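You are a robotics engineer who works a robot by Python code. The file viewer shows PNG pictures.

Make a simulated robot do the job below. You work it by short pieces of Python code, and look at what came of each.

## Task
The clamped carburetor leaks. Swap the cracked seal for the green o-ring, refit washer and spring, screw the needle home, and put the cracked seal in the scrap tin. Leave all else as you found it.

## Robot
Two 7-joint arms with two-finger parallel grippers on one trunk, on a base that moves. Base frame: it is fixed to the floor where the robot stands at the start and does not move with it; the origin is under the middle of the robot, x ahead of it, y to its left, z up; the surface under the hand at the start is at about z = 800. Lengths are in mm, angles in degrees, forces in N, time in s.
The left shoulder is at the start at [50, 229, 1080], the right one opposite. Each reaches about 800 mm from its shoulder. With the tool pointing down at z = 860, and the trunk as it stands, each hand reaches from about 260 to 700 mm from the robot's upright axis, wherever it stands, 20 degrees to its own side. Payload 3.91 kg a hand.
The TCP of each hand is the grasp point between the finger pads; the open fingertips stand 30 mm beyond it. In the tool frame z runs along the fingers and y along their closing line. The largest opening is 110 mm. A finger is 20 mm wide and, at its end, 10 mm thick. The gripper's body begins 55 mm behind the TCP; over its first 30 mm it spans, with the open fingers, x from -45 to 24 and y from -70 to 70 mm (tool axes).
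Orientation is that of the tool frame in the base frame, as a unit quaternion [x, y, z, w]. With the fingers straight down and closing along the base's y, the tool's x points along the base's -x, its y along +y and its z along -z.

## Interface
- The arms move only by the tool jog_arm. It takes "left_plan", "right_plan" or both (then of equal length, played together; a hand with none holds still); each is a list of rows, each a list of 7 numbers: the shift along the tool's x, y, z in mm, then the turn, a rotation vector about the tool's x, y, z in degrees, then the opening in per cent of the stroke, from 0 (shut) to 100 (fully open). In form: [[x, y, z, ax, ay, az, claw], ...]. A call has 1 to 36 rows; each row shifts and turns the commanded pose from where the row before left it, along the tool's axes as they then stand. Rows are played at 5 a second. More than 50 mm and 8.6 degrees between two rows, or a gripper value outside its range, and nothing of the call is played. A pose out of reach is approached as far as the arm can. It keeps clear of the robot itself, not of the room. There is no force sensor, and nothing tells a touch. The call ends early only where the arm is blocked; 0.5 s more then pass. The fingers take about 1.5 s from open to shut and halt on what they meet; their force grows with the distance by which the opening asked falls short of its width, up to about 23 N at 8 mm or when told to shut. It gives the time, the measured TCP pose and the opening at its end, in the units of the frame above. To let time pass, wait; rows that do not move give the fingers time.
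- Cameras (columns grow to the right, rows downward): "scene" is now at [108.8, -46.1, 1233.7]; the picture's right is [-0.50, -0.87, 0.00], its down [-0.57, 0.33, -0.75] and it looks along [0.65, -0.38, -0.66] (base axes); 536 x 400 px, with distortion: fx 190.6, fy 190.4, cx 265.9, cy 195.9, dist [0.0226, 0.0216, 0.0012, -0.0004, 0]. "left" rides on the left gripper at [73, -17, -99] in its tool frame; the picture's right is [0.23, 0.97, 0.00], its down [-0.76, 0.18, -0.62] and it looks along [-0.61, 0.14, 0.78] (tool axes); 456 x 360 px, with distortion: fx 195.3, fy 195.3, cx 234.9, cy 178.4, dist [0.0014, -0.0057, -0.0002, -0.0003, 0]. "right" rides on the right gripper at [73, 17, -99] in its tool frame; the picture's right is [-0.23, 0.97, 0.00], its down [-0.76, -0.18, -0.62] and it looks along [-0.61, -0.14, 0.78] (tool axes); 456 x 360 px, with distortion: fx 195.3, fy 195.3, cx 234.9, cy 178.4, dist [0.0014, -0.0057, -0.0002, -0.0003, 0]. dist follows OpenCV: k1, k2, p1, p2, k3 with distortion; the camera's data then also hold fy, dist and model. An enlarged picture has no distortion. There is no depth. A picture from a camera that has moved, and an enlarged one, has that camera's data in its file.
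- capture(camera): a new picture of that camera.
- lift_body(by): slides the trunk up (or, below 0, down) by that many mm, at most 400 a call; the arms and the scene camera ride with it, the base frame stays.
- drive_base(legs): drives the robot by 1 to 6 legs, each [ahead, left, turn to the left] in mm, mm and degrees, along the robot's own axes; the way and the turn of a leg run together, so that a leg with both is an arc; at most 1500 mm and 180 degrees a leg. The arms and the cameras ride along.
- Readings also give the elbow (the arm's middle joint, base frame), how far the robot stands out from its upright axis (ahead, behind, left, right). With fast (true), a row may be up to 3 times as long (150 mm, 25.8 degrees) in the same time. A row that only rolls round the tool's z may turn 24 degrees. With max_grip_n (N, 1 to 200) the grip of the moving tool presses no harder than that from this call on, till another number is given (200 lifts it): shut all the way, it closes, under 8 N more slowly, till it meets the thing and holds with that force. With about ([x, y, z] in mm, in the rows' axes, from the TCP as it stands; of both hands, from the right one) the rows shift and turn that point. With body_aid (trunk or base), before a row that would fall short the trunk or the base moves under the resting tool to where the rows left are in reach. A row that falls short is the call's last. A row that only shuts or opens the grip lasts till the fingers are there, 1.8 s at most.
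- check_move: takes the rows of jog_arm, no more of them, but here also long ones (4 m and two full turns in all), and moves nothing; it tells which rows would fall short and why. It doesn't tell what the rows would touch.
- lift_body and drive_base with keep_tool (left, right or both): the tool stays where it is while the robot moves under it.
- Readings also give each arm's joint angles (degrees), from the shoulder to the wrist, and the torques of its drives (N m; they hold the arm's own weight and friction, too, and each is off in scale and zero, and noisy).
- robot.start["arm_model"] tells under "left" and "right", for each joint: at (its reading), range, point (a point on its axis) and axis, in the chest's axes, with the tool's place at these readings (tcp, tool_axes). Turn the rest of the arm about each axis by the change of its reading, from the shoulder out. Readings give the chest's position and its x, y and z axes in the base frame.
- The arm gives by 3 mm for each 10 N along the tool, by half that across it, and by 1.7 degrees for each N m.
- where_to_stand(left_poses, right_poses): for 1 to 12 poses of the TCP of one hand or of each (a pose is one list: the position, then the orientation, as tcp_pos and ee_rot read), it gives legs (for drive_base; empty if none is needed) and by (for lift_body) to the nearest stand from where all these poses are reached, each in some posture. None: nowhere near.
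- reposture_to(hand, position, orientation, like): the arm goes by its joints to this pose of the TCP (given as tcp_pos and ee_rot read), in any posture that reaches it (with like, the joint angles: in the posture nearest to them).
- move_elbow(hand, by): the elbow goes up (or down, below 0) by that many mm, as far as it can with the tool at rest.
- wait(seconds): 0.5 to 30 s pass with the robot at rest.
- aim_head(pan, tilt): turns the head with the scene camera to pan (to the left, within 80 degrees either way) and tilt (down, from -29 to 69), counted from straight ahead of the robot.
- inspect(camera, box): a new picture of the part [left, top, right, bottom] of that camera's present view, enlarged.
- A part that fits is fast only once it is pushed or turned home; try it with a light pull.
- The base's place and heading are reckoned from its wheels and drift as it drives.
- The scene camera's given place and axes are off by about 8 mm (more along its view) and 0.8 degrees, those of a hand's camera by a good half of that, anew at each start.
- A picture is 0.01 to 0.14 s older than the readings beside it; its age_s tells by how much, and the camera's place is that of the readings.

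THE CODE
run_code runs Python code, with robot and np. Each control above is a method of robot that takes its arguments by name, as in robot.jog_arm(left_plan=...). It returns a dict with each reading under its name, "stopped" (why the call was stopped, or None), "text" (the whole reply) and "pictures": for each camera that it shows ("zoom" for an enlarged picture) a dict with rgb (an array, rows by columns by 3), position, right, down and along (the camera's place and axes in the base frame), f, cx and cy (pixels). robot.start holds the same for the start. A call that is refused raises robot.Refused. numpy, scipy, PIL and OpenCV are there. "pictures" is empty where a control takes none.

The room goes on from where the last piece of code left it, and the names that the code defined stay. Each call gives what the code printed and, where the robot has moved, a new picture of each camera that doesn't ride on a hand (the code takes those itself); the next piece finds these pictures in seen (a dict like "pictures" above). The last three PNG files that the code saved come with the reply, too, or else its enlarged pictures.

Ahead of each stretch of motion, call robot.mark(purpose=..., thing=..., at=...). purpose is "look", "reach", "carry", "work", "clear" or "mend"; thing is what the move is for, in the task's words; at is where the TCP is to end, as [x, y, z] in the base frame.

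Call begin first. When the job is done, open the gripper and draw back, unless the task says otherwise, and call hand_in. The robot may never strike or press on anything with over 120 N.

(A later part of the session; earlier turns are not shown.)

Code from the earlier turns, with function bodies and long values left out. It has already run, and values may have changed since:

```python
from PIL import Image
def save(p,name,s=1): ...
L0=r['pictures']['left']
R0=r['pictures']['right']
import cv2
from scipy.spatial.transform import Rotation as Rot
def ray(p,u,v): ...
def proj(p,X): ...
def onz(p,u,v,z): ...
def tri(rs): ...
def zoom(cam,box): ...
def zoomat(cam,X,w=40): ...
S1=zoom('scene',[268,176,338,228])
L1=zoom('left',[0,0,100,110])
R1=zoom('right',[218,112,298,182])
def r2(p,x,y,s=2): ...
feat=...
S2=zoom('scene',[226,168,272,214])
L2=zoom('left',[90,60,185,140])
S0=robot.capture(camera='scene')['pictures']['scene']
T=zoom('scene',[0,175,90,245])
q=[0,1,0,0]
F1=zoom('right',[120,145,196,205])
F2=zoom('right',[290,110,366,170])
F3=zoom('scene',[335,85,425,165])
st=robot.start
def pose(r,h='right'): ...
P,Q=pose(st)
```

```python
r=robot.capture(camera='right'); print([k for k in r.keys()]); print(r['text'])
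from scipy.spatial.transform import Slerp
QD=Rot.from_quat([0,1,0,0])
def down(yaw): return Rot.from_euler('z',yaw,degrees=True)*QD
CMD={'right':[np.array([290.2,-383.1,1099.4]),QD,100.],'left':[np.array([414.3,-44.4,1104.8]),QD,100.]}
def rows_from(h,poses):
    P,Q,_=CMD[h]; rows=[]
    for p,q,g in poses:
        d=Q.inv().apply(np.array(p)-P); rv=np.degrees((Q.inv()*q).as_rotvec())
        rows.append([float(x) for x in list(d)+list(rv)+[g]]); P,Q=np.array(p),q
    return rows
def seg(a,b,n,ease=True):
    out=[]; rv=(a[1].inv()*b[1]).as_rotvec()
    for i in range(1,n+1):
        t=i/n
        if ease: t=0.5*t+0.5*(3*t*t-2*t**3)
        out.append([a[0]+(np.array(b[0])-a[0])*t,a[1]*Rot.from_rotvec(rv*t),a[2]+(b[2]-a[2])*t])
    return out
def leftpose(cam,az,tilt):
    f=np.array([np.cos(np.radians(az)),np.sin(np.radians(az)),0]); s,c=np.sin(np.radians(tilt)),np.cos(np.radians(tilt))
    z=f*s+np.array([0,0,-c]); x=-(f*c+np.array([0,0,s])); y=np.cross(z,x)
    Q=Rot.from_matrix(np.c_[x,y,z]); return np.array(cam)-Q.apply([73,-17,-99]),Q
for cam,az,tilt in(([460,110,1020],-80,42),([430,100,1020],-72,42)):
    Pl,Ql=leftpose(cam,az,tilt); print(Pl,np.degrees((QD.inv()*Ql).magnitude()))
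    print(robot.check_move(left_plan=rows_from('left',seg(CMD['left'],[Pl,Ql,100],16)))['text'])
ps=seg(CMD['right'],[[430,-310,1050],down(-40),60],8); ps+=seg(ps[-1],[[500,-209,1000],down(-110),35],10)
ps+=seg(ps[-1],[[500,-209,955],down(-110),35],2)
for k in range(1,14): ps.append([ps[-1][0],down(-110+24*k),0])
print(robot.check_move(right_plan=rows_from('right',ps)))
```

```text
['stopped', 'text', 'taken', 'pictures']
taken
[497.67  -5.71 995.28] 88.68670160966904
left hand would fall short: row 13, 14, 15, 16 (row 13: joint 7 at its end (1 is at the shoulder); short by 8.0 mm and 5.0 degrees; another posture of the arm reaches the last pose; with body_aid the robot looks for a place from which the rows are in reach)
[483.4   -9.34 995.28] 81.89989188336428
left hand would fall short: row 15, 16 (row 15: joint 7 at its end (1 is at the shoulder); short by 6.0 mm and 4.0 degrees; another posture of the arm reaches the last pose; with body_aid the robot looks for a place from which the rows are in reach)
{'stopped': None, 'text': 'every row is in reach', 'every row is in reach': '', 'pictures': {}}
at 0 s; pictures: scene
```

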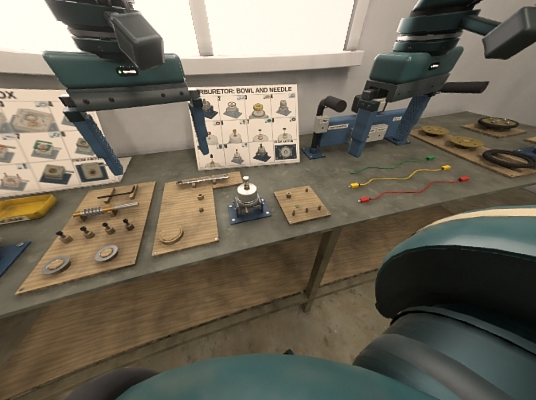

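```python
TG=np.array([500,-209,915.])
def leftview(cam,px):
    o,d=ray(L0,*px); v=TG-np.array(cam,float); v/=np.linalg.norm(v)
    ax=np.cross(d,v); ang=np.arcsin(np.linalg.norm(ax)); Q=Rot.from_rotvec(ax/np.linalg.norm(ax)*ang)*QD
    return np.array(cam)-Q.apply([73,-17,-99]),Q
for cam,px in(([440,80,1020],(70,70)),([440,80,1020],(50,100)),([440,60,1010],(50,60)),([460,70,1010],(50,80))):
    Pl,Ql=leftview(cam,px); print(cam,px,Pl,np.degrees((QD.inv()*Ql).as_rotvec()),'tips',[Pl+Ql.apply([0,y,30]) for y in(-60,60)],'wrist',Pl+Ql.apply([0,0,-190]))
    print(robot.check_move(left_plan=rows_from('left',seg(CMD['left'],[Pl,Ql,100],12)))['text'])
```

```text
[440, 80, 1020] (70, 70) [517.    30.86 935.88] [33.3  -3.89  8.33] tips [array([508.33, -35.24, 943.38]), array([527.03,  63.86, 878.35])] wrist [ 512.66  135.63 1094.32]
every row is in reach
[440, 80, 1020] (50, 100) [511.32  33.12 929.81] [27.84 -1.06 13.  ] tips [array([497.01, -32.41, 930.93]), array([523.46,  70.75, 875.61])] wrist [ 518.2   121.48 1097.87]
every row is in reach
[440, 60, 1010] (50, 60) [519.78  17.54 924.84] [31.21 -4.91  5.81] tips [array([514.27, -49.12, 930.03]), array([528.54,  52.94, 868.54])] wrist [ 509.45  116.49 1086.71]
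every row is in reach
[460, 70, 1010] (50, 80) [529.95  19.38 920.76] [30.89 -0.34 12.01] tips [array([516.5 , -46.17, 925.54]), array([540.45,  54.31, 864.46])] wrist [ 539.32  116.32 1083.9 ]
every row is in reach
at 0 s; pictures: scene
```

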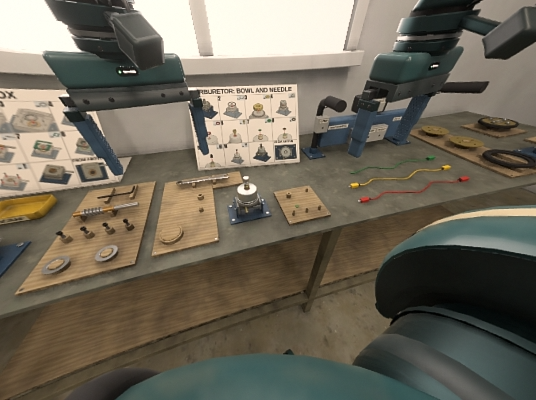

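```python
LOG=[]
def play(right=None,left=None,**kw):
    a={}
    if right: a['right_plan']=rows_from('right',right)
    if left: a['left_plan']=rows_from('left',left)
    r=robot.jog_arm(**a,**kw)
    if right: CMD['right']=[np.array(right[-1][0],float),right[-1][1],right[-1][2]]
    if left: CMD['left']=[np.array(left[-1][0],float),left[-1][1],left[-1][2]]
    global last; last=r; LOG.append(r)
    rep(r,'right')
    if left: rep(r,'left')
    return r
def rep(r,h='right'):
    P,Q=pose(r,h); c=CMD[h]
    print(h,'t',r['clock'],'stopped',r['stopped'],'P',P,'err',P-c[0],'rot err',np.degrees((Q*c[1].inv()).as_rotvec()),'gap',r[h+'_finger_gap'],'\n  j',r[h+'_joint angles'],'tq',r[h+'_joint torques'],'chest',r['chest position'])
Pl,Ql=leftview([445,58,1018],(70,70)); print(Pl)
robot.mark(purpose='reach',thing='needle',at=[500,-209,955])
r=play(right=seg(CMD['right'],[[430,-305,1030],down(-40),60],12),left=seg(CMD['left'],[Pl,Ql,100],12))
print(r['text'])
R2=robot.capture(camera='right')['pictures']['right']; save(R2,'a.png',2.5)
L3=robot.capture(camera='left')['pictures']['left']; save(L3,'b.png',2.5)
P,Q=pose(r); print(Q.inv().apply(R2['position']-P),CMD['right'][1].inv().apply(R2['position']-CMD['right'][0]))
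```

```text
[521.43  10.38 932.5 ]
right t 3.1 stopped None P [ 429.1 -305.6 1029.9] err [-0.9 -0.6 -0.1] rot err [ 0.22 -0.08 -0.13] gap 66.4 
  j [-27.2, 134.5, 29.8, 102.6, 127.5, -77.4, 70.7] tq [10.68, 4.17, 5.3, -3.58, 0.13, 0.12, -0.14] chest [0.4, -0.0, 1080.6]
left t 3.1 stopped None P [522.3  12.  931. ] err [ 0.87  1.62 -1.5 ] rot err [ 0.29 -0.05  0.06] gap 109.8 
  j [82.9, 26.0, -77.3, 83.3, -80.3, 71.4, -133.8] tq [15.57, -0.3, 7.35, -0.29, 0.16, -0.51, -0.14] chest [0.4, -0.0, 1080.6]
clock: 3.1
left_tcp_pos: [522.3, 12.0, 931.0]
left_ee_rot: [0.071, 0.958, -0.275, 0.03]
left_finger_gap: 109.8
left_joint angles: [82.9, 26.0, -77.3, 83.3, -80.3, 71.4, -133.8]
left_joint torques: [15.57, -0.3, 7.35, -0.29, 0.16, -0.51, -0.14]
left_elbow: [332.9, 346.5, 1050.2]
right_tcp_pos: [429.1, -305.6, 1029.9]
right_ee_rot: [0.343, 0.939, 0.002, 0.0]
right_finger_gap: 66.4
right_joint angles: [-27.2, 134.5, 29.8, 102.6, 127.5, -77.4, 70.7]
right_joint torques: [10.68, 4.17, 5.3, -3.58, 0.13, 0.12, -0.14]
right_elbow: [167.3, -443.3, 1270.7]
left joints allow a turn about the tool's z of: [30.0, -340.0]
right joints allow a turn about the tool's z of: [110.0, -250.0]
trunk travel left (down, up): [-300.0, 203.0]
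robot x, y, heading: [1.4, 1.4, -0.0]
stands out: [567.0, 295.0, 415.0, 517.0]
chest position: [0.4, -0.0, 1080.6]
chest axes: [[1.0, 0.0, -0.0001], [0.0, 1.0, 0.0001], [0.0001, -0.0001, 1.0]]
head pan, tilt: [-30.1, 41.4]
[ 71.47  17.66 -98.04] [ 71.6   16.41 -98.1 ]
at 3 s; pictures: scene, a.png, b.png
```

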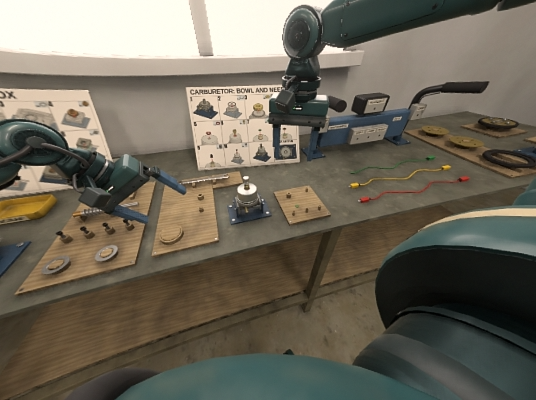

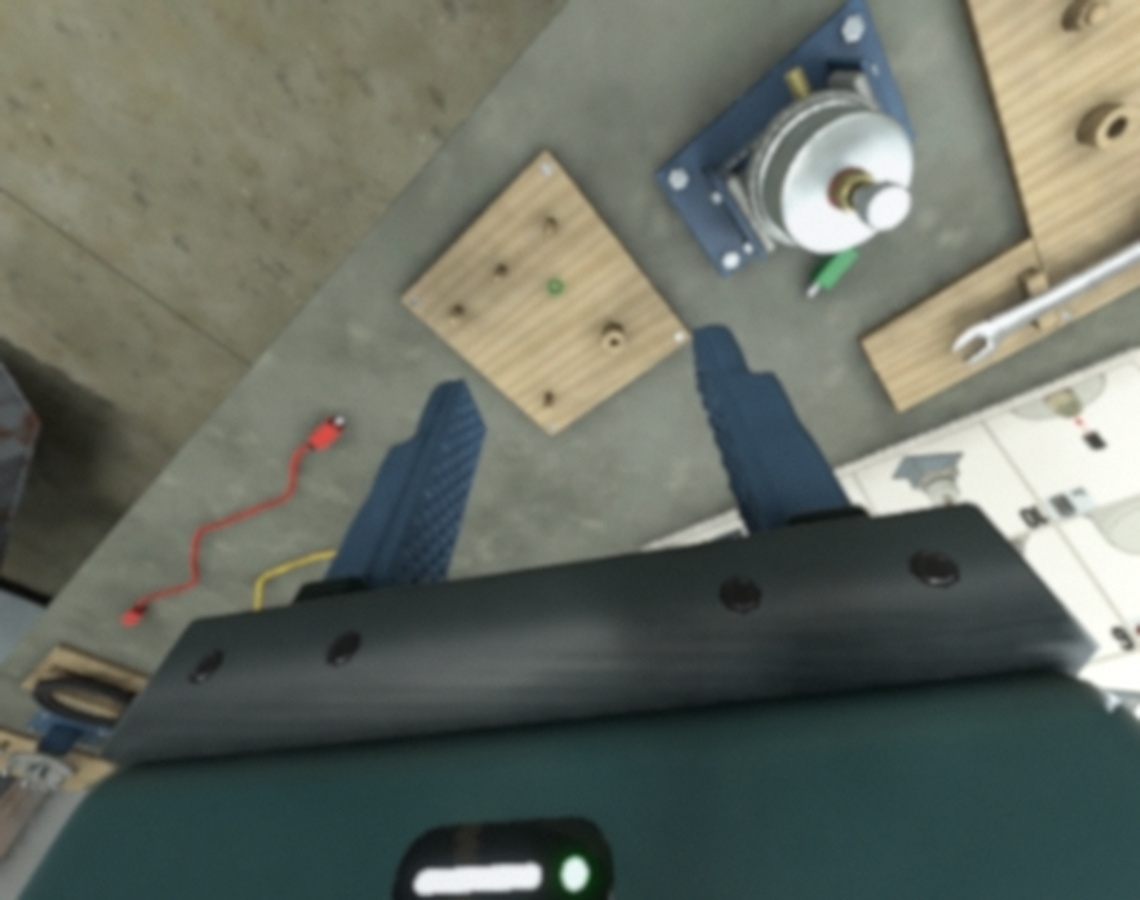

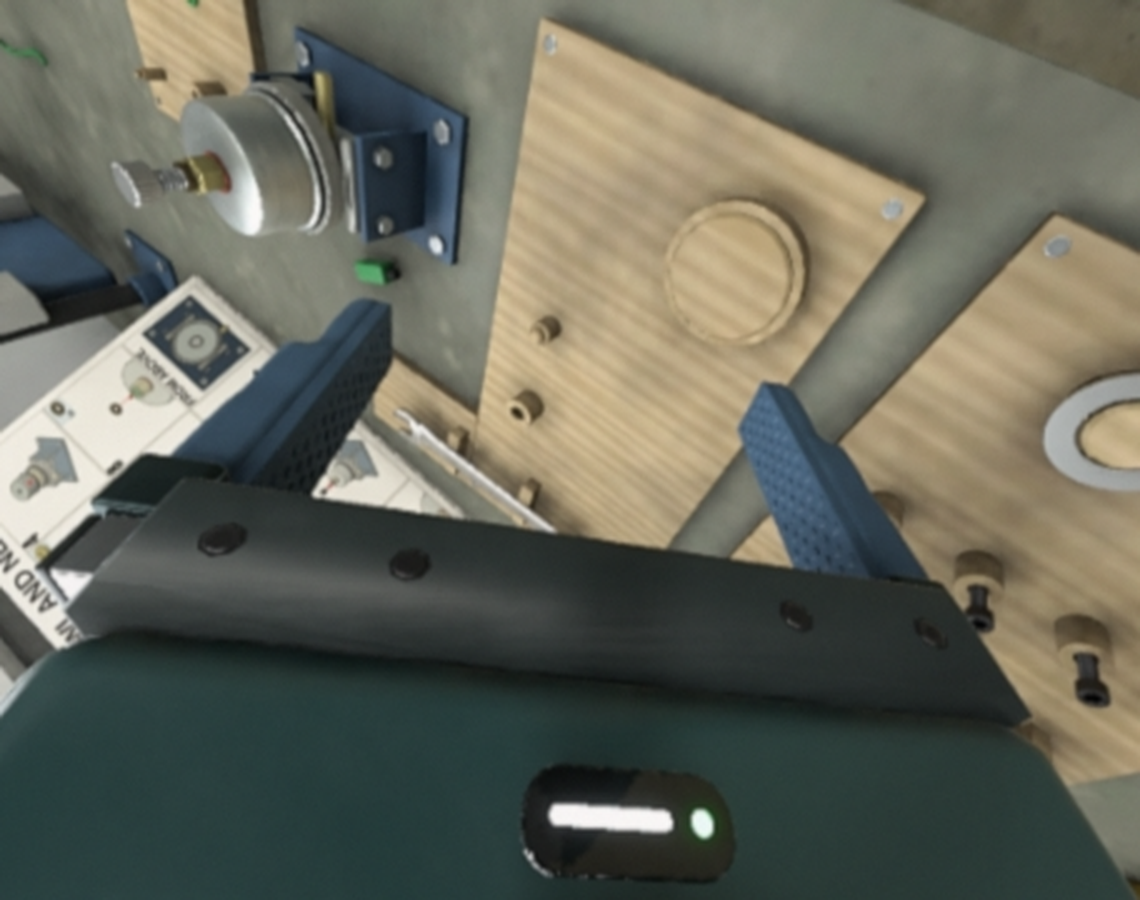

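```python
L4=zoom('left',[34,46,110,106]); save(L4,'a.png',2)
R3=zoom('right',[255,0,380,115]); save(R3,'b.png',2)
R4=zoom('right',[155,55,285,180]); save(R4,'c.png',2)
F4=zoom('right',[140,135,216,195]);F5=zoom('right',[250,115,326,175])
im=Image.new('RGB',(1824,720)); 
for i,F in enumerate((F4,F5)): im.paste(Image.fromarray(F['rgb']).resize((912,720),Image.LANCZOS),(912*i,0))
im.save('/tmp/f.png')
import os; print(os.getcwd())
```

```text
/workdir/runs/start0
at 3 s; pictures: b.png, c.png, f.png
```

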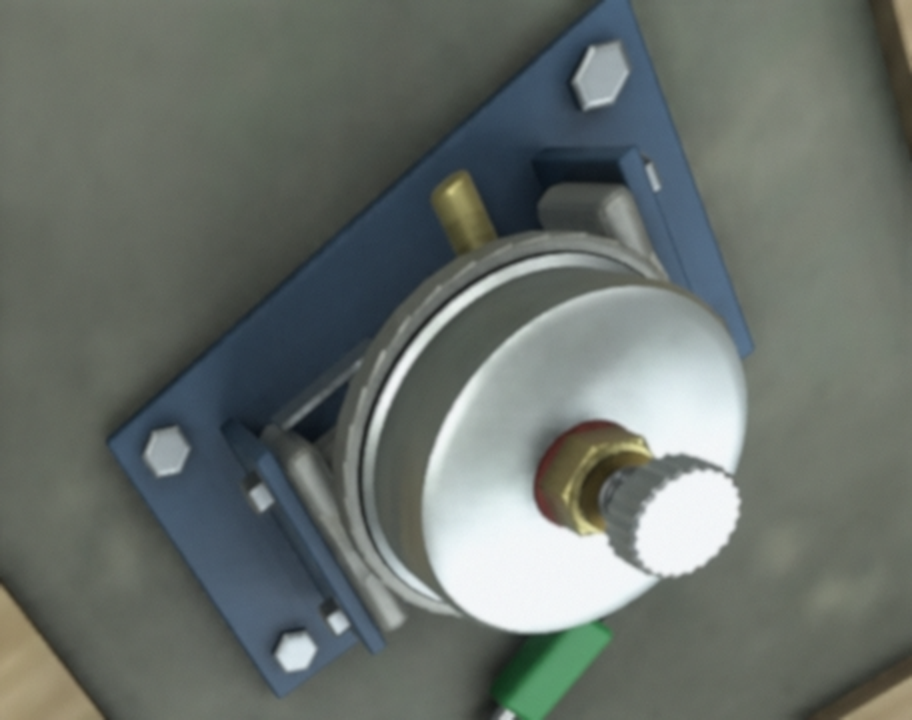

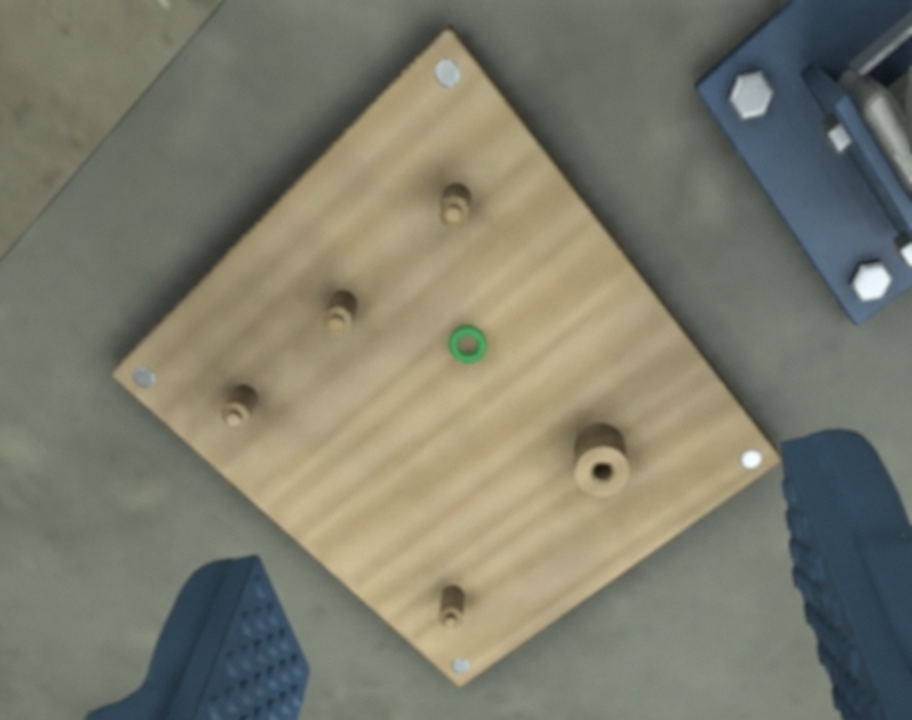

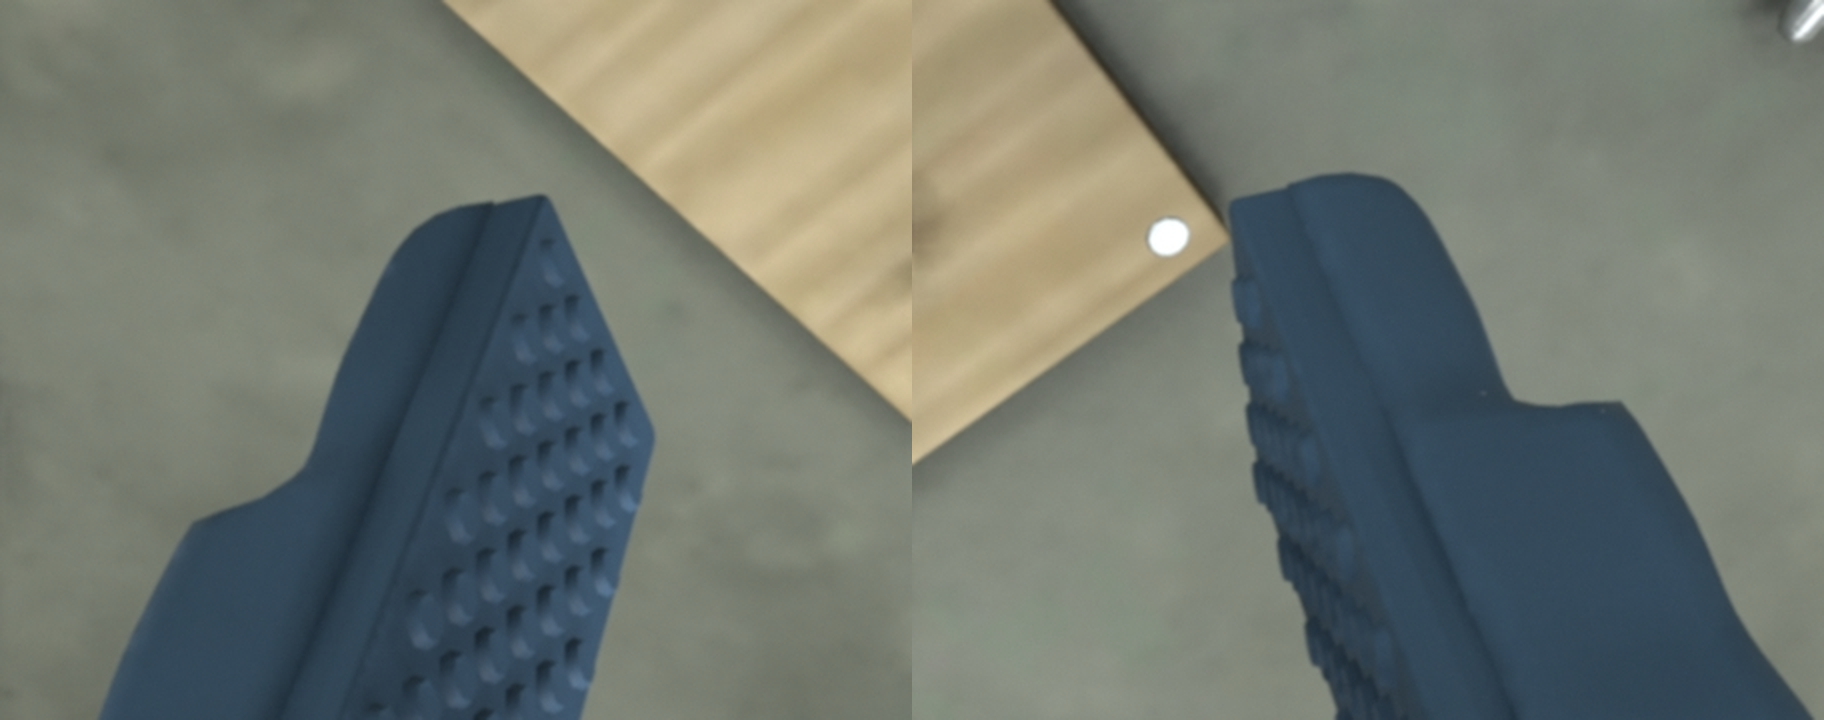

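View /tmp/f.png

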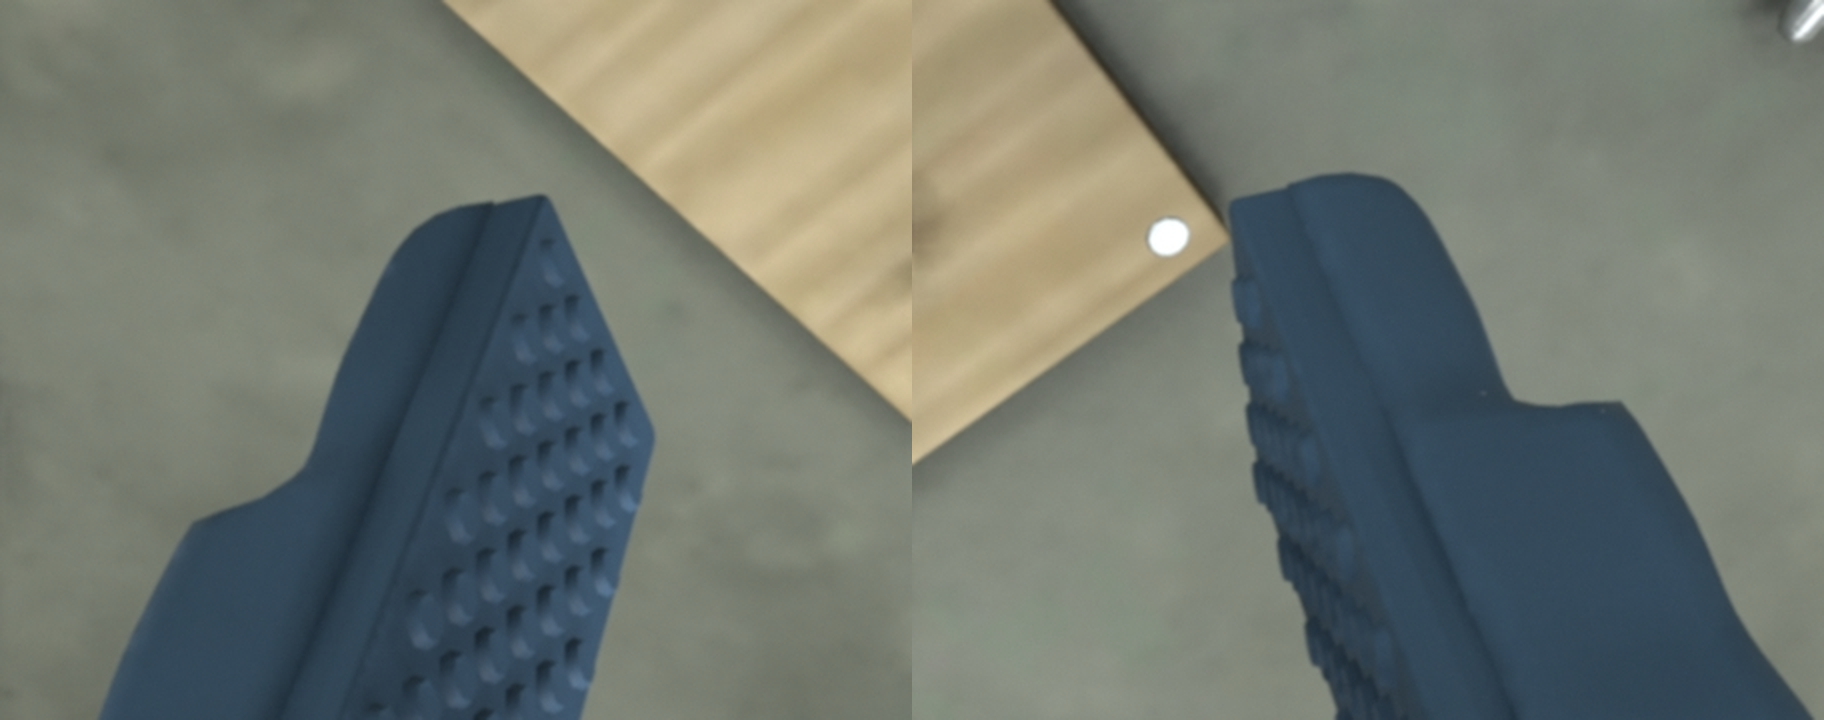

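```python
save(L4,'a.png',2)
L5=zoom('left',[100,0,230,115]); save(L5,'b.png',2)
S3=zoom('scene',[222,168,282,230]); save(S3,'c.png',2)
```

```text
at 3 s; pictures: a.png, b.png, c.png
```

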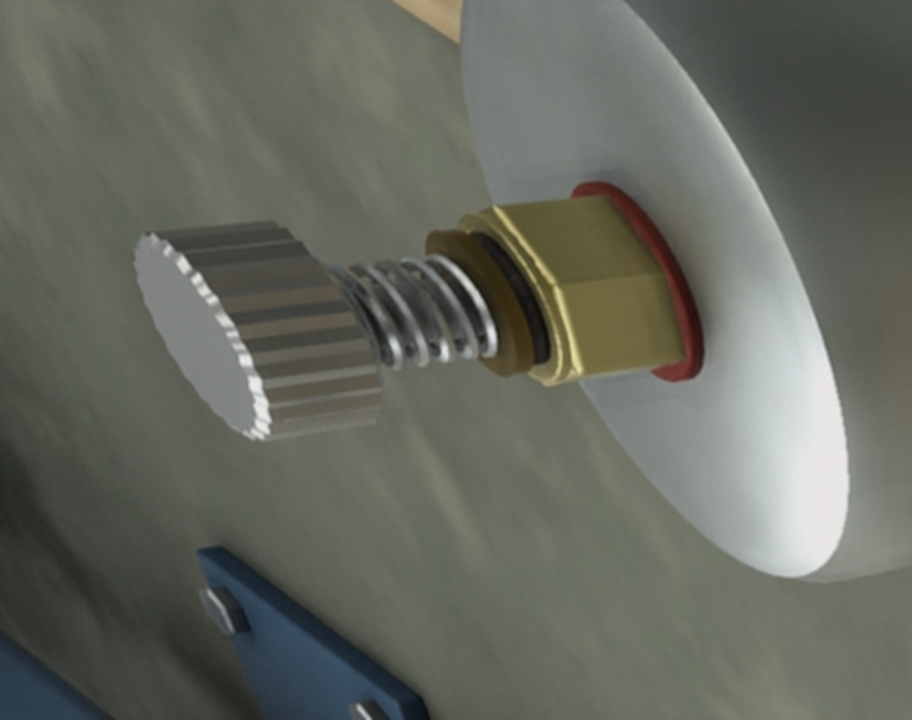

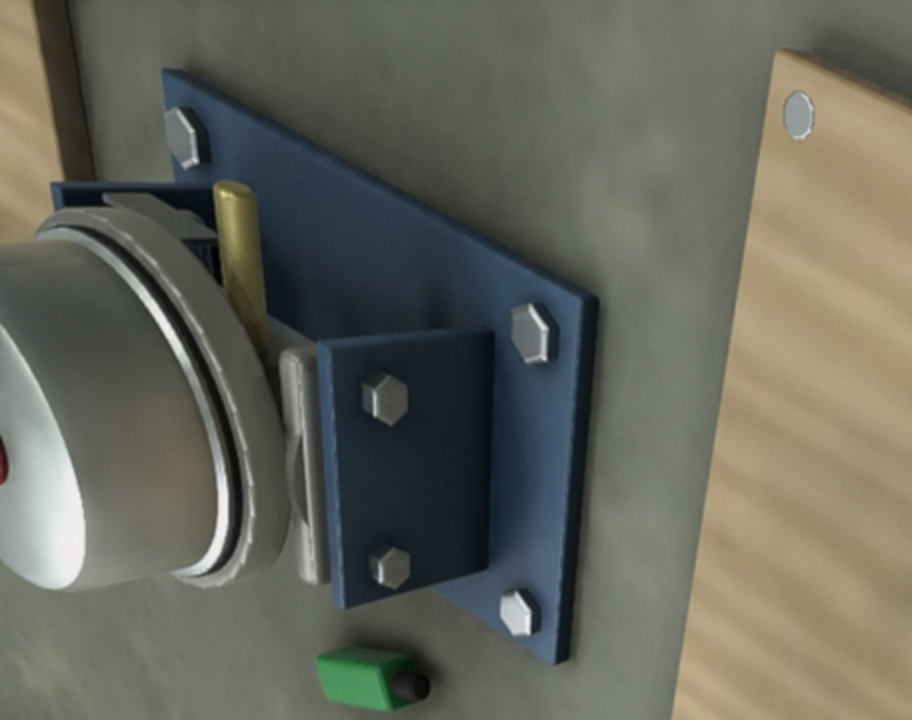

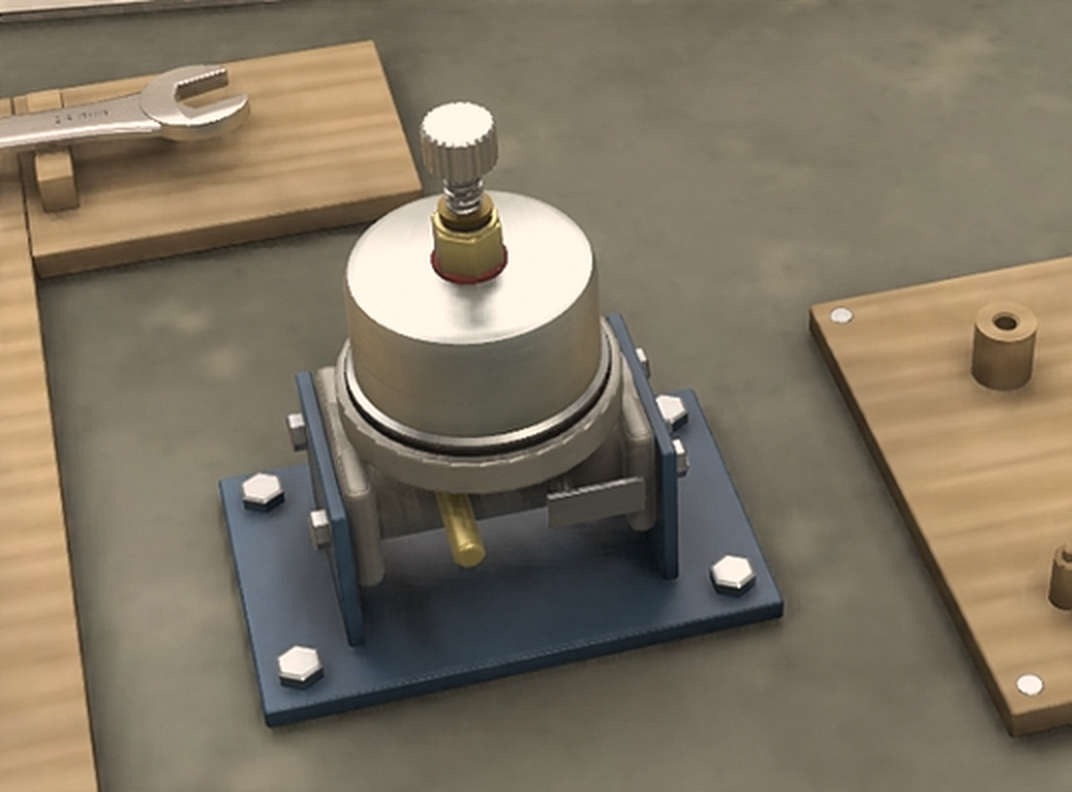

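```python
from scipy.optimize import least_squares
def camR(p): 
    M=np.c_[p['right'],p['down'],p['along']]; U,_,V=np.linalg.svd(M); return Rot.from_matrix(U@V)
MN={'right':(np.array([73,17,-99.]),QD.inv()*camR(R0)),'left':(np.array([73,-17,-99.]),QD.inv()*camR(L0)),'scene':(np.zeros(3),Rot.identity())}
ST={}; OBS=[]; FOBS=[]
def station(name,cam,P,Q,sp=0.8,sr=0.15): ST[name]=dict(cam=cam,P=np.array(P,float),Q=Q,sp=sp,sr=sr)
def nrm(p,x,y,s=2): return np.array([((x+.5)/s-.5-p['cx'])/p['f'],((y+.5)/s-.5-p['cy'])/p['f']])
def ob(stn,p,d,s=2,sig=1.5):
    for k,(x,y) in d.items(): OBS.append((stn,k,nrm(p,x,y,s),sig/s/p['f']+1e-4))
def fob(p,gap,d,s=2):
    for (sx,sy),(x,y) in d.items(): FOBS.append((gap,sx,sy,nrm(p,x,y,s),3/s/p['f']))
station('s','scene',S0['position'],camR(S0),8,0.8)
station('r0','right',[290.0,-383.2,1099.6],QD); station('l0','left',[414.3,-44.6,1104.2],QD)
station('r1','right',[429.7,-305.2,1029.7],down(-40)); station('l1','left',Pl+[.3,.5,-.5],Ql,1,.2)
for i,(stn,p) in enumerate((('s',S1),('l0',L1),('r0',R1))): ob(stn,p,{k:v[i] for k,v in feat.items() if v[i]})
ob('s',S3,dict(head=(458,125),bFL=(262,488),bNL=(299,661),bNR=(732,571),bFR=(670,408)))
ob('s',S2,dict(head=(483,168)))
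ob('l0',L2,dict(bNR=(256,137),bNL=(762,369),bFL=(697,601),head=(226,618)),sig=2)
ob('l1',L5,dict(bNR=(181,138),bNL=(530,333),bFL=(515,613)),sig=2); ob('l1',L4,dict(head=(201,337)),sig=2)
ob('r1',R3,dict(bNL=(601,75),bNR=(167,452),bFR=(295,651),head=(686,522)),sig=2)
ob('r1',R4,dict(scrNL=(447,73),scrNR=(144,377),scrFL=(751,459),scrFR=(461,665),oring=(468,344),holder=(602,471),peg1=(453,214),peg2=(337,324),peg3=(233,418),peg4=(450,620),bNR=(750,95),bFR=(871,281)))
ob('r0',F2,dict(bFR=(143,686)),sig=2)
fob(F1,110,{(1,-1):(466,143),(-1,-1):(596,374)}); fob(F2,110,{(1,1):(222,180)})
fob(F4,66.3,{(1,-1):(546,194),(-1,-1):(656,435)}); fob(F5,66.3,{(1,1):(318,200)})
PT={}
SAMEZ=[['scrNL','scrNR','scrFL','scrFR'],['bNL','bNR','bFL','bFR'],['peg1','peg2','peg3','peg4']]
SAMEXY=[]
def bundle(verbose=True):
    global PT,SOL,MOUNT,FING
    sn=list(ST); pn=sorted({o[1] for o in OBS})
    for k in pn:
        if k not in PT:
            rs=[]
            for s,kk,n,_ in OBS:
                if kk==k:
                    t=ST[s]; m=MN[t['cam']]; d=(t['Q']*m[1]).apply([n[0],n[1],1]); rs.append((t['P']+t['Q'].apply(m[0]),d/np.linalg.norm(d)))
            PT[k]=tri(rs)[0] if len(rs)>1 else np.array([500,-209,915.])
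    x0=np.r_[np.zeros(14),np.zeros(6*len(sn)),np.concatenate([PT[k] for k in pn])]
    def unpack(x):
        M={'scene':MN['scene']}
        for i,c in enumerate(('right','left')): M[c]=(MN[c][0]+x[6*i:6*i+3],Rot.from_rotvec(np.radians(x[6*i+3:6*i+6]))*MN[c][1])
        S={}
        for i,s in enumerate(sn):
            v=x[14+6*i:20+6*i]; t=ST[s]; P=t['P']+v[:3]; Q=Rot.from_rotvec(np.radians(v[3:]))*t['Q']; m=M[t['cam']]
            S[s]=(P,Q,P+Q.apply(m[0]),(Q*m[1]).as_matrix())
        X={k:x[14+6*len(sn)+3*i:][:3] for i,k in enumerate(pn)}
        return M,S,X
    def res(x):
        M,S,X=unpack(x); e=[]
        for s,k,n,sg in OBS:
            d=(X[k]-S[s][2])@S[s][3]; e+=list((d[:2]/d[2]-n)/sg)
        Mr=M['right'][1].as_matrix()
        for gap,sx,sy,n,sg in FOBS:
            d=(np.array([sx*(10+x[12]),sy*(gap/2+x[13]),30])-M['right'][0])@Mr; e+=list((d[:2]/d[2]-n)/sg)
        e+=list(x[:12]/np.array([3,3,3,.4,.4,.4]*2))+[x[12]/.5,x[13]/.7]
        for i,s in enumerate(sn): e+=list(x[14+6*i:17+6*i]/ST[s]['sp'])+list(x[17+6*i:20+6*i]/ST[s]['sr'])
        for g in SAMEZ: e+=[(X[k][2]-np.mean([X[j][2] for j in g]))/.05 for k in g]
        for g in SAMEXY: e+=[(X[k][a]-X[g[0]][a])/.05 for k in g[1:] for a in (0,1)]
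        return np.array(e)
    o=least_squares(res,x0,loss='soft_l1',f_scale=2); MOUNT,SOL,X=unpack(o.x); PT.update({k:v.copy() for k,v in X.items()}); FING=o.x[12:14]
    if verbose:
        print('rms',np.sqrt(np.mean(o.fun**2)),'mounts',o.x[:6],o.x[6:12],'finger',FING)
        for i,s in enumerate(sn): print(s,o.x[14+6*i:20+6*i])
        for k in pn: print(k,PT[k])
        for i,ob_ in enumerate(OBS):
            if np.abs(o.fun[2*i:2*i+2]).max()>2.5: print('outlier',ob_[:2],o.fun[2*i:2*i+2])
        print('finger res',o.fun[2*len(OBS):2*len(OBS)+2*len(FOBS)])
bundle()
```

```text
rms 0.33204177696892695 mounts [ 0.81  2.02  1.73 -0.11  0.19  0.07] [ 1.11  1.21 -0.67 -0.2   0.04  0.13] finger [-0.41  0.73]
s [ 1.89 -6.16 -4.26 -0.14 -0.3   0.64]
r0 [ 0.08  0.01  0.13 -0.02 -0.04  0.05]
l0 [ 0.02  0.02  0.07 -0.04  0.04 -0.02]
r1 [-0.03 -0.03 -0.1   0.07  0.01 -0.11]
l1 [-0.13  0.08 -0.09  0.11 -0.08  0.04]
bFL [ 541.47 -167.29  810.67]
bFR [ 517.73 -268.44  810.67]
bNL [ 483.58 -153.66  810.66]
bNR [ 459.76 -254.45  810.67]
head [ 500.94 -210.73  930.22]
holder [ 488.65 -351.29  826.42]
oring [ 438.34 -348.54  811.62]
peg1 [ 414.24 -318.33  826.52]
peg2 [ 404.49 -360.19  826.52]
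peg3 [ 394.68 -400.79  826.51]
peg4 [ 481.63 -421.36  826.51]
scrFL [ 527.94 -326.82  810.22]
scrFR [ 500.36 -444.32  810.22]
scrNL [ 396.2  -295.71  810.22]
scrNR [ 368.31 -413.07  810.22]
finger res [ 0.01 -0.03 -0.01  0.22  0.04 -0.41  0.27 -0.1  -0.11  0.01 -0.17  0.29]
at 3 s; pictures: none, as the robot has not moved
```

```python
from PIL import ImageDraw
def fixed(p,stn):
    q=dict(p); q['position']=SOL[stn][2]; M=SOL[stn][3]; q['right'],q['down'],q['along']=M[:,0],M[:,1],M[:,2]; return q
def projN(p,X):
    d=np.asarray(X,float)-p['position']; w=d@p['along']
    return np.stack([p['f']*(d@p['right'])/w+p['cx'],p['f']*(d@p['down'])/w+p['cy']],-1)
def plane(p,O,eu,ev,ur,vr,s=20,step=5,lab=(0,0),gamma=1,circ=()):
    us=np.arange(ur[0],ur[1],1/s); vs=np.arange(vr[1],vr[0],-1/s)
    X=np.array(O,float)+us[None,:,None]*eu+vs[:,None,None]*ev
    m=projN(p,X).astype(np.float32)
    a=cv2.remap(p['rgb'],m[...,0],m[...,1],cv2.INTER_CUBIC)
    if gamma!=1: a=(255*(a/255.)**gamma).astype(np.uint8)
    im=Image.fromarray(a); d=ImageDraw.Draw(im,'RGBA')
    for u in np.arange(np.ceil(ur[0]),ur[1]):
        x=(u-ur[0])*s; big=u%step==0
        d.line([x,0,x,im.height if big else 8],fill=(0,255,255,(150 if u==0 else 60) if big else 255))
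        if big: d.text((x+2,10),'%g'%(u+lab[0]),fill=(255,255,0,255))
    for v in np.arange(np.ceil(vr[0]),vr[1]):
        y=(vr[1]-v)*s; big=v%step==0
        d.line([0,y,im.width if big else 8,y],fill=(0,255,255,(150 if v==0 else 60) if big else 255))
        if big: d.text((10,y),'%g'%(v+lab[1]),fill=(255,255,0,255))
    for c,rad in circ:
        t=np.linspace(0,2*np.pi,49); Y=np.array(c,float)+rad*np.c_[np.cos(t),np.sin(t),0*t]
        n=np.cross(eu,ev); D=Y-p['position']; Y=p['position']+D*(((np.array(O)-p['position'])@n)/(D@n))[:,None]-O
        for yy in Y: 
            x,y=(yy@eu-ur[0])*s,(vr[1]-yy@ev)*s; d.ellipse([x-1,y-1,x+1,y+1],fill=(255,0,255,255))
    return im
def side(p,C,ur=(-15,15),zr=(888,936),**k):
    f=np.array(C[:2],float)-p['position'][:2]; f/=np.linalg.norm(f)
    return plane(p,[C[0],C[1],0],np.array([f[1],-f[0],0]),np.array([0,0,1.]),ur,zr,**k)
def cat(ims,name):
    im=Image.new('RGB',(sum(i.width for i in ims),max(i.height for i in ims))); x=0
    for i in ims: im.paste(i,(x,0)); x+=i.width
    im.save(name)
AX=np.array([500.8,-210.8])
cat([side(fixed(L4,'l1'),AX),side(fixed(S2,'s'),AX,zr=(888,938))],'a.png')
cat([side(fixed(S1,'s'),PT['holder'],zr=(800,835)),side(fixed(S1,'s'),PT['peg1'],zr=(800,835),ur=(-10,10)),side(fixed(S1,'s'),PT['oring'],zr=(800,835),ur=(-10,10))],'b.png')
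print(SOL['l1'][2],SOL['s'][2])
```

```text
[ 444.1    59.87 1017.22] [ 110.69  -52.26 1229.44]
at 3 s; pictures: a.png, b.png
```

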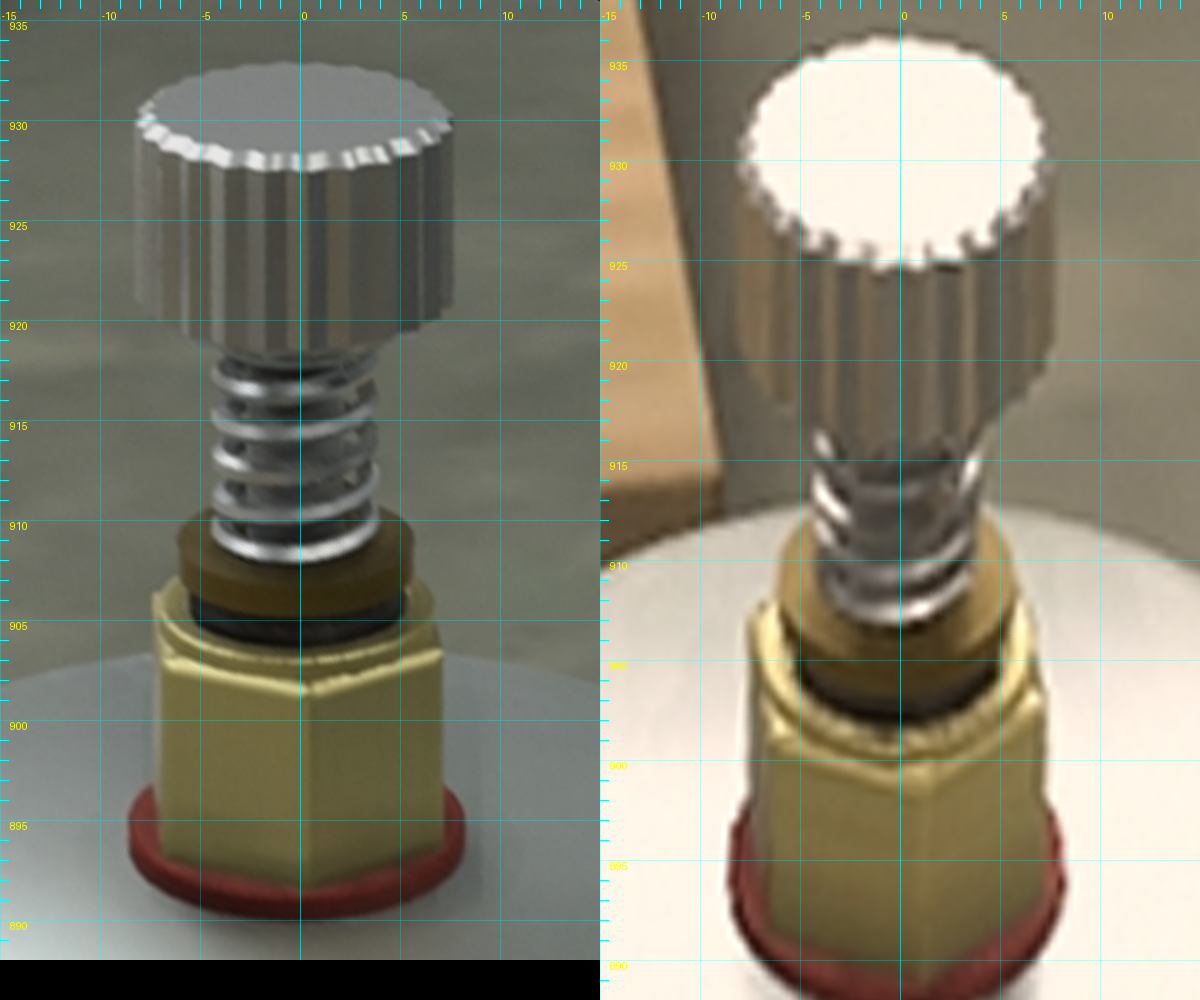

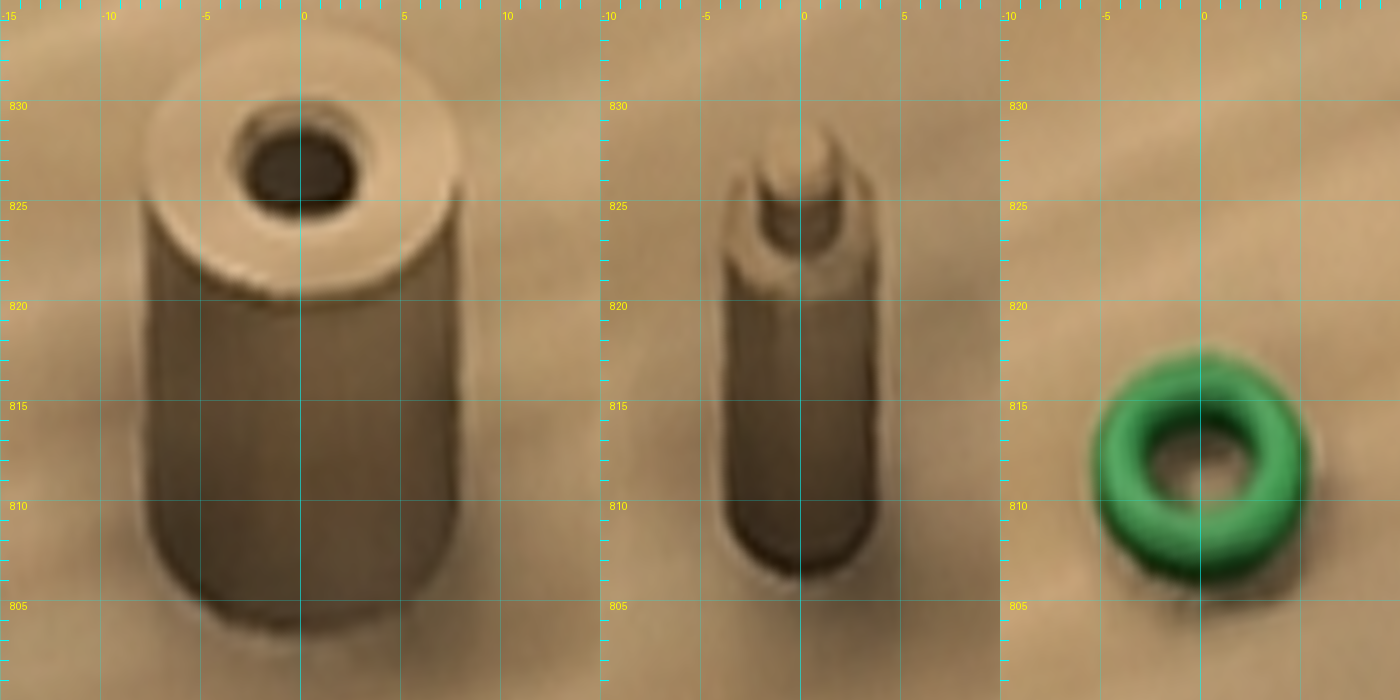

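```python
AX=np.array([501.0,-210.6])
def at(xy,z): return np.array([xy[0],xy[1],z],float)
def bez(a,mid,b,n):
    out=seg(a,b,n)
    for i,o in enumerate(out):
        t=(i+1)/n; t=0.5*t+0.5*(3*t*t-2*t**3)
        o[0]=(1-t)**2*a[0]+2*t*(1-t)*np.array(mid,float)+t*t*np.array(b[0],float)
    return out
ps=bez(CMD['right'],at(AX,1020),[at(AX,968),down(-112),26],12)
print(robot.check_move(right_plan=rows_from('right',ps))['text'])
robot.mark(purpose='reach',thing='needle',at=[501,-210.6,951.5])
r=play(right=ps); print(r['text'].split('right_elbow')[1][:200])
def look(X,wr=38,wl=38,ws=44):
    return zoomat('right',X,wr),zoomat('left',X,wl),zoomat('scene',X,ws)
Ra,La,Sa=look(at(AX,925),wr=45)
save(Ra,'a.png',2); save(La,'b.png',2)
Rf=robot.capture(camera='right')['pictures']['right']; save(Rf,'c.png',2)
```

```text
every row is in reach
right t 6.3 stopped None P [ 500.5 -210.3  967.6] err [-0.5  0.3 -0.4] rot err [0.09 0.06 0.24] gap 28.2 
  j [-51.8, 146.9, 47.3, 90.3, 122.7, -73.4, 152.1] tq [13.55, 1.09, 5.18, -3.55, -0.03, 0.18, -0.1] chest [0.3, 0.1, 1080.4]
: [267.9, -386.9, 1233.2]
right joints allow a turn about the tool's z of: [20.0, -330.0]
trunk travel left (down, up): [-300.0, 203.0]
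robot x, y, heading: [1.4, 1.4, -0.0]
stands out: [569.0, 295.0,
at 6 s; pictures: scene, a.png, b.png, c.png
```

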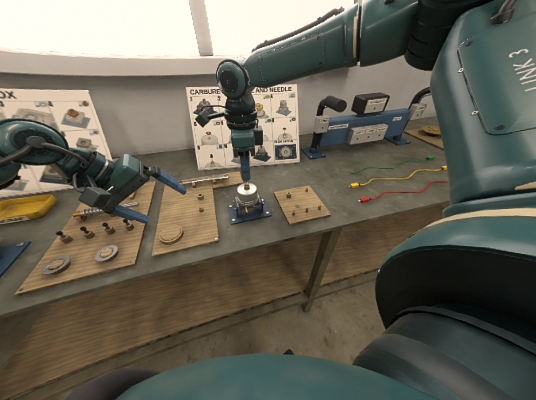

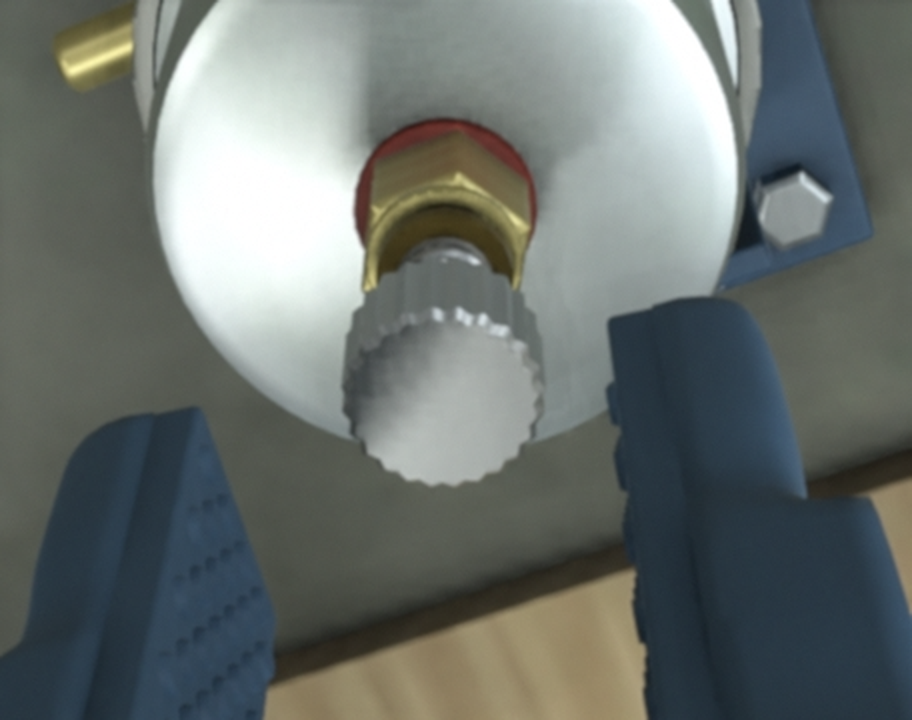

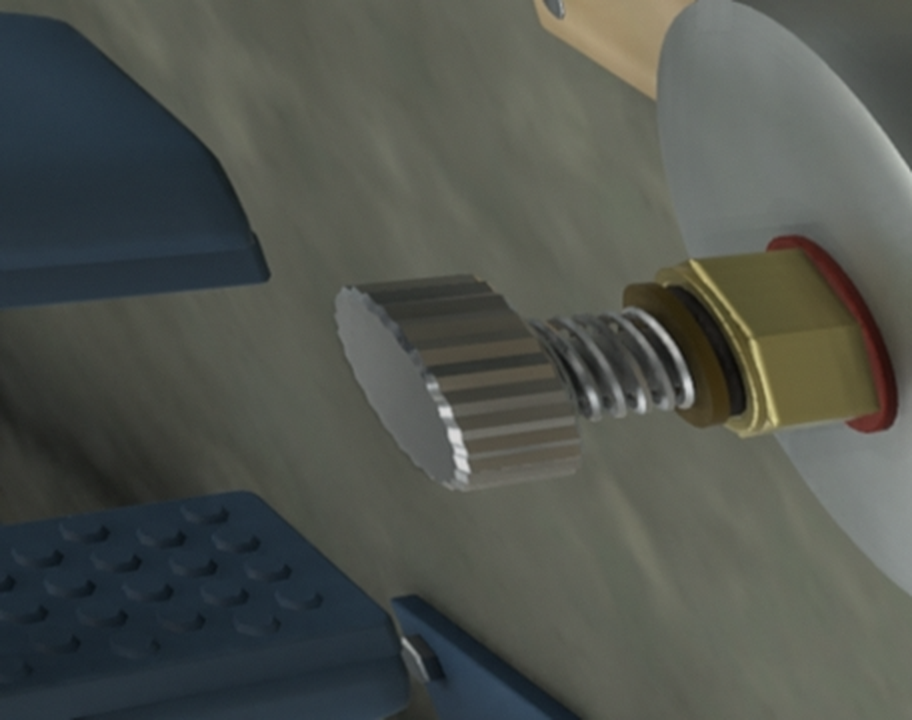

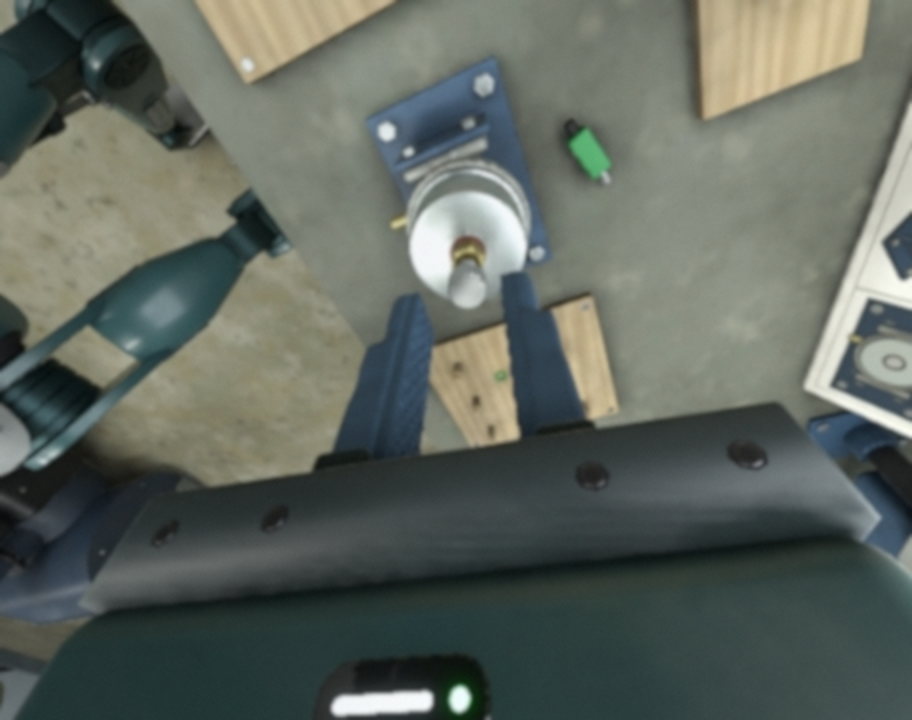

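```python
Rb=zoom('right',[170,20,290,100]); save(Rb,'a.png',2)
Rc=zoom('right',[215,135,315,215]); save(Rc,'b.png',2)
```

```text
at 6 s; pictures: a.png, b.png
```

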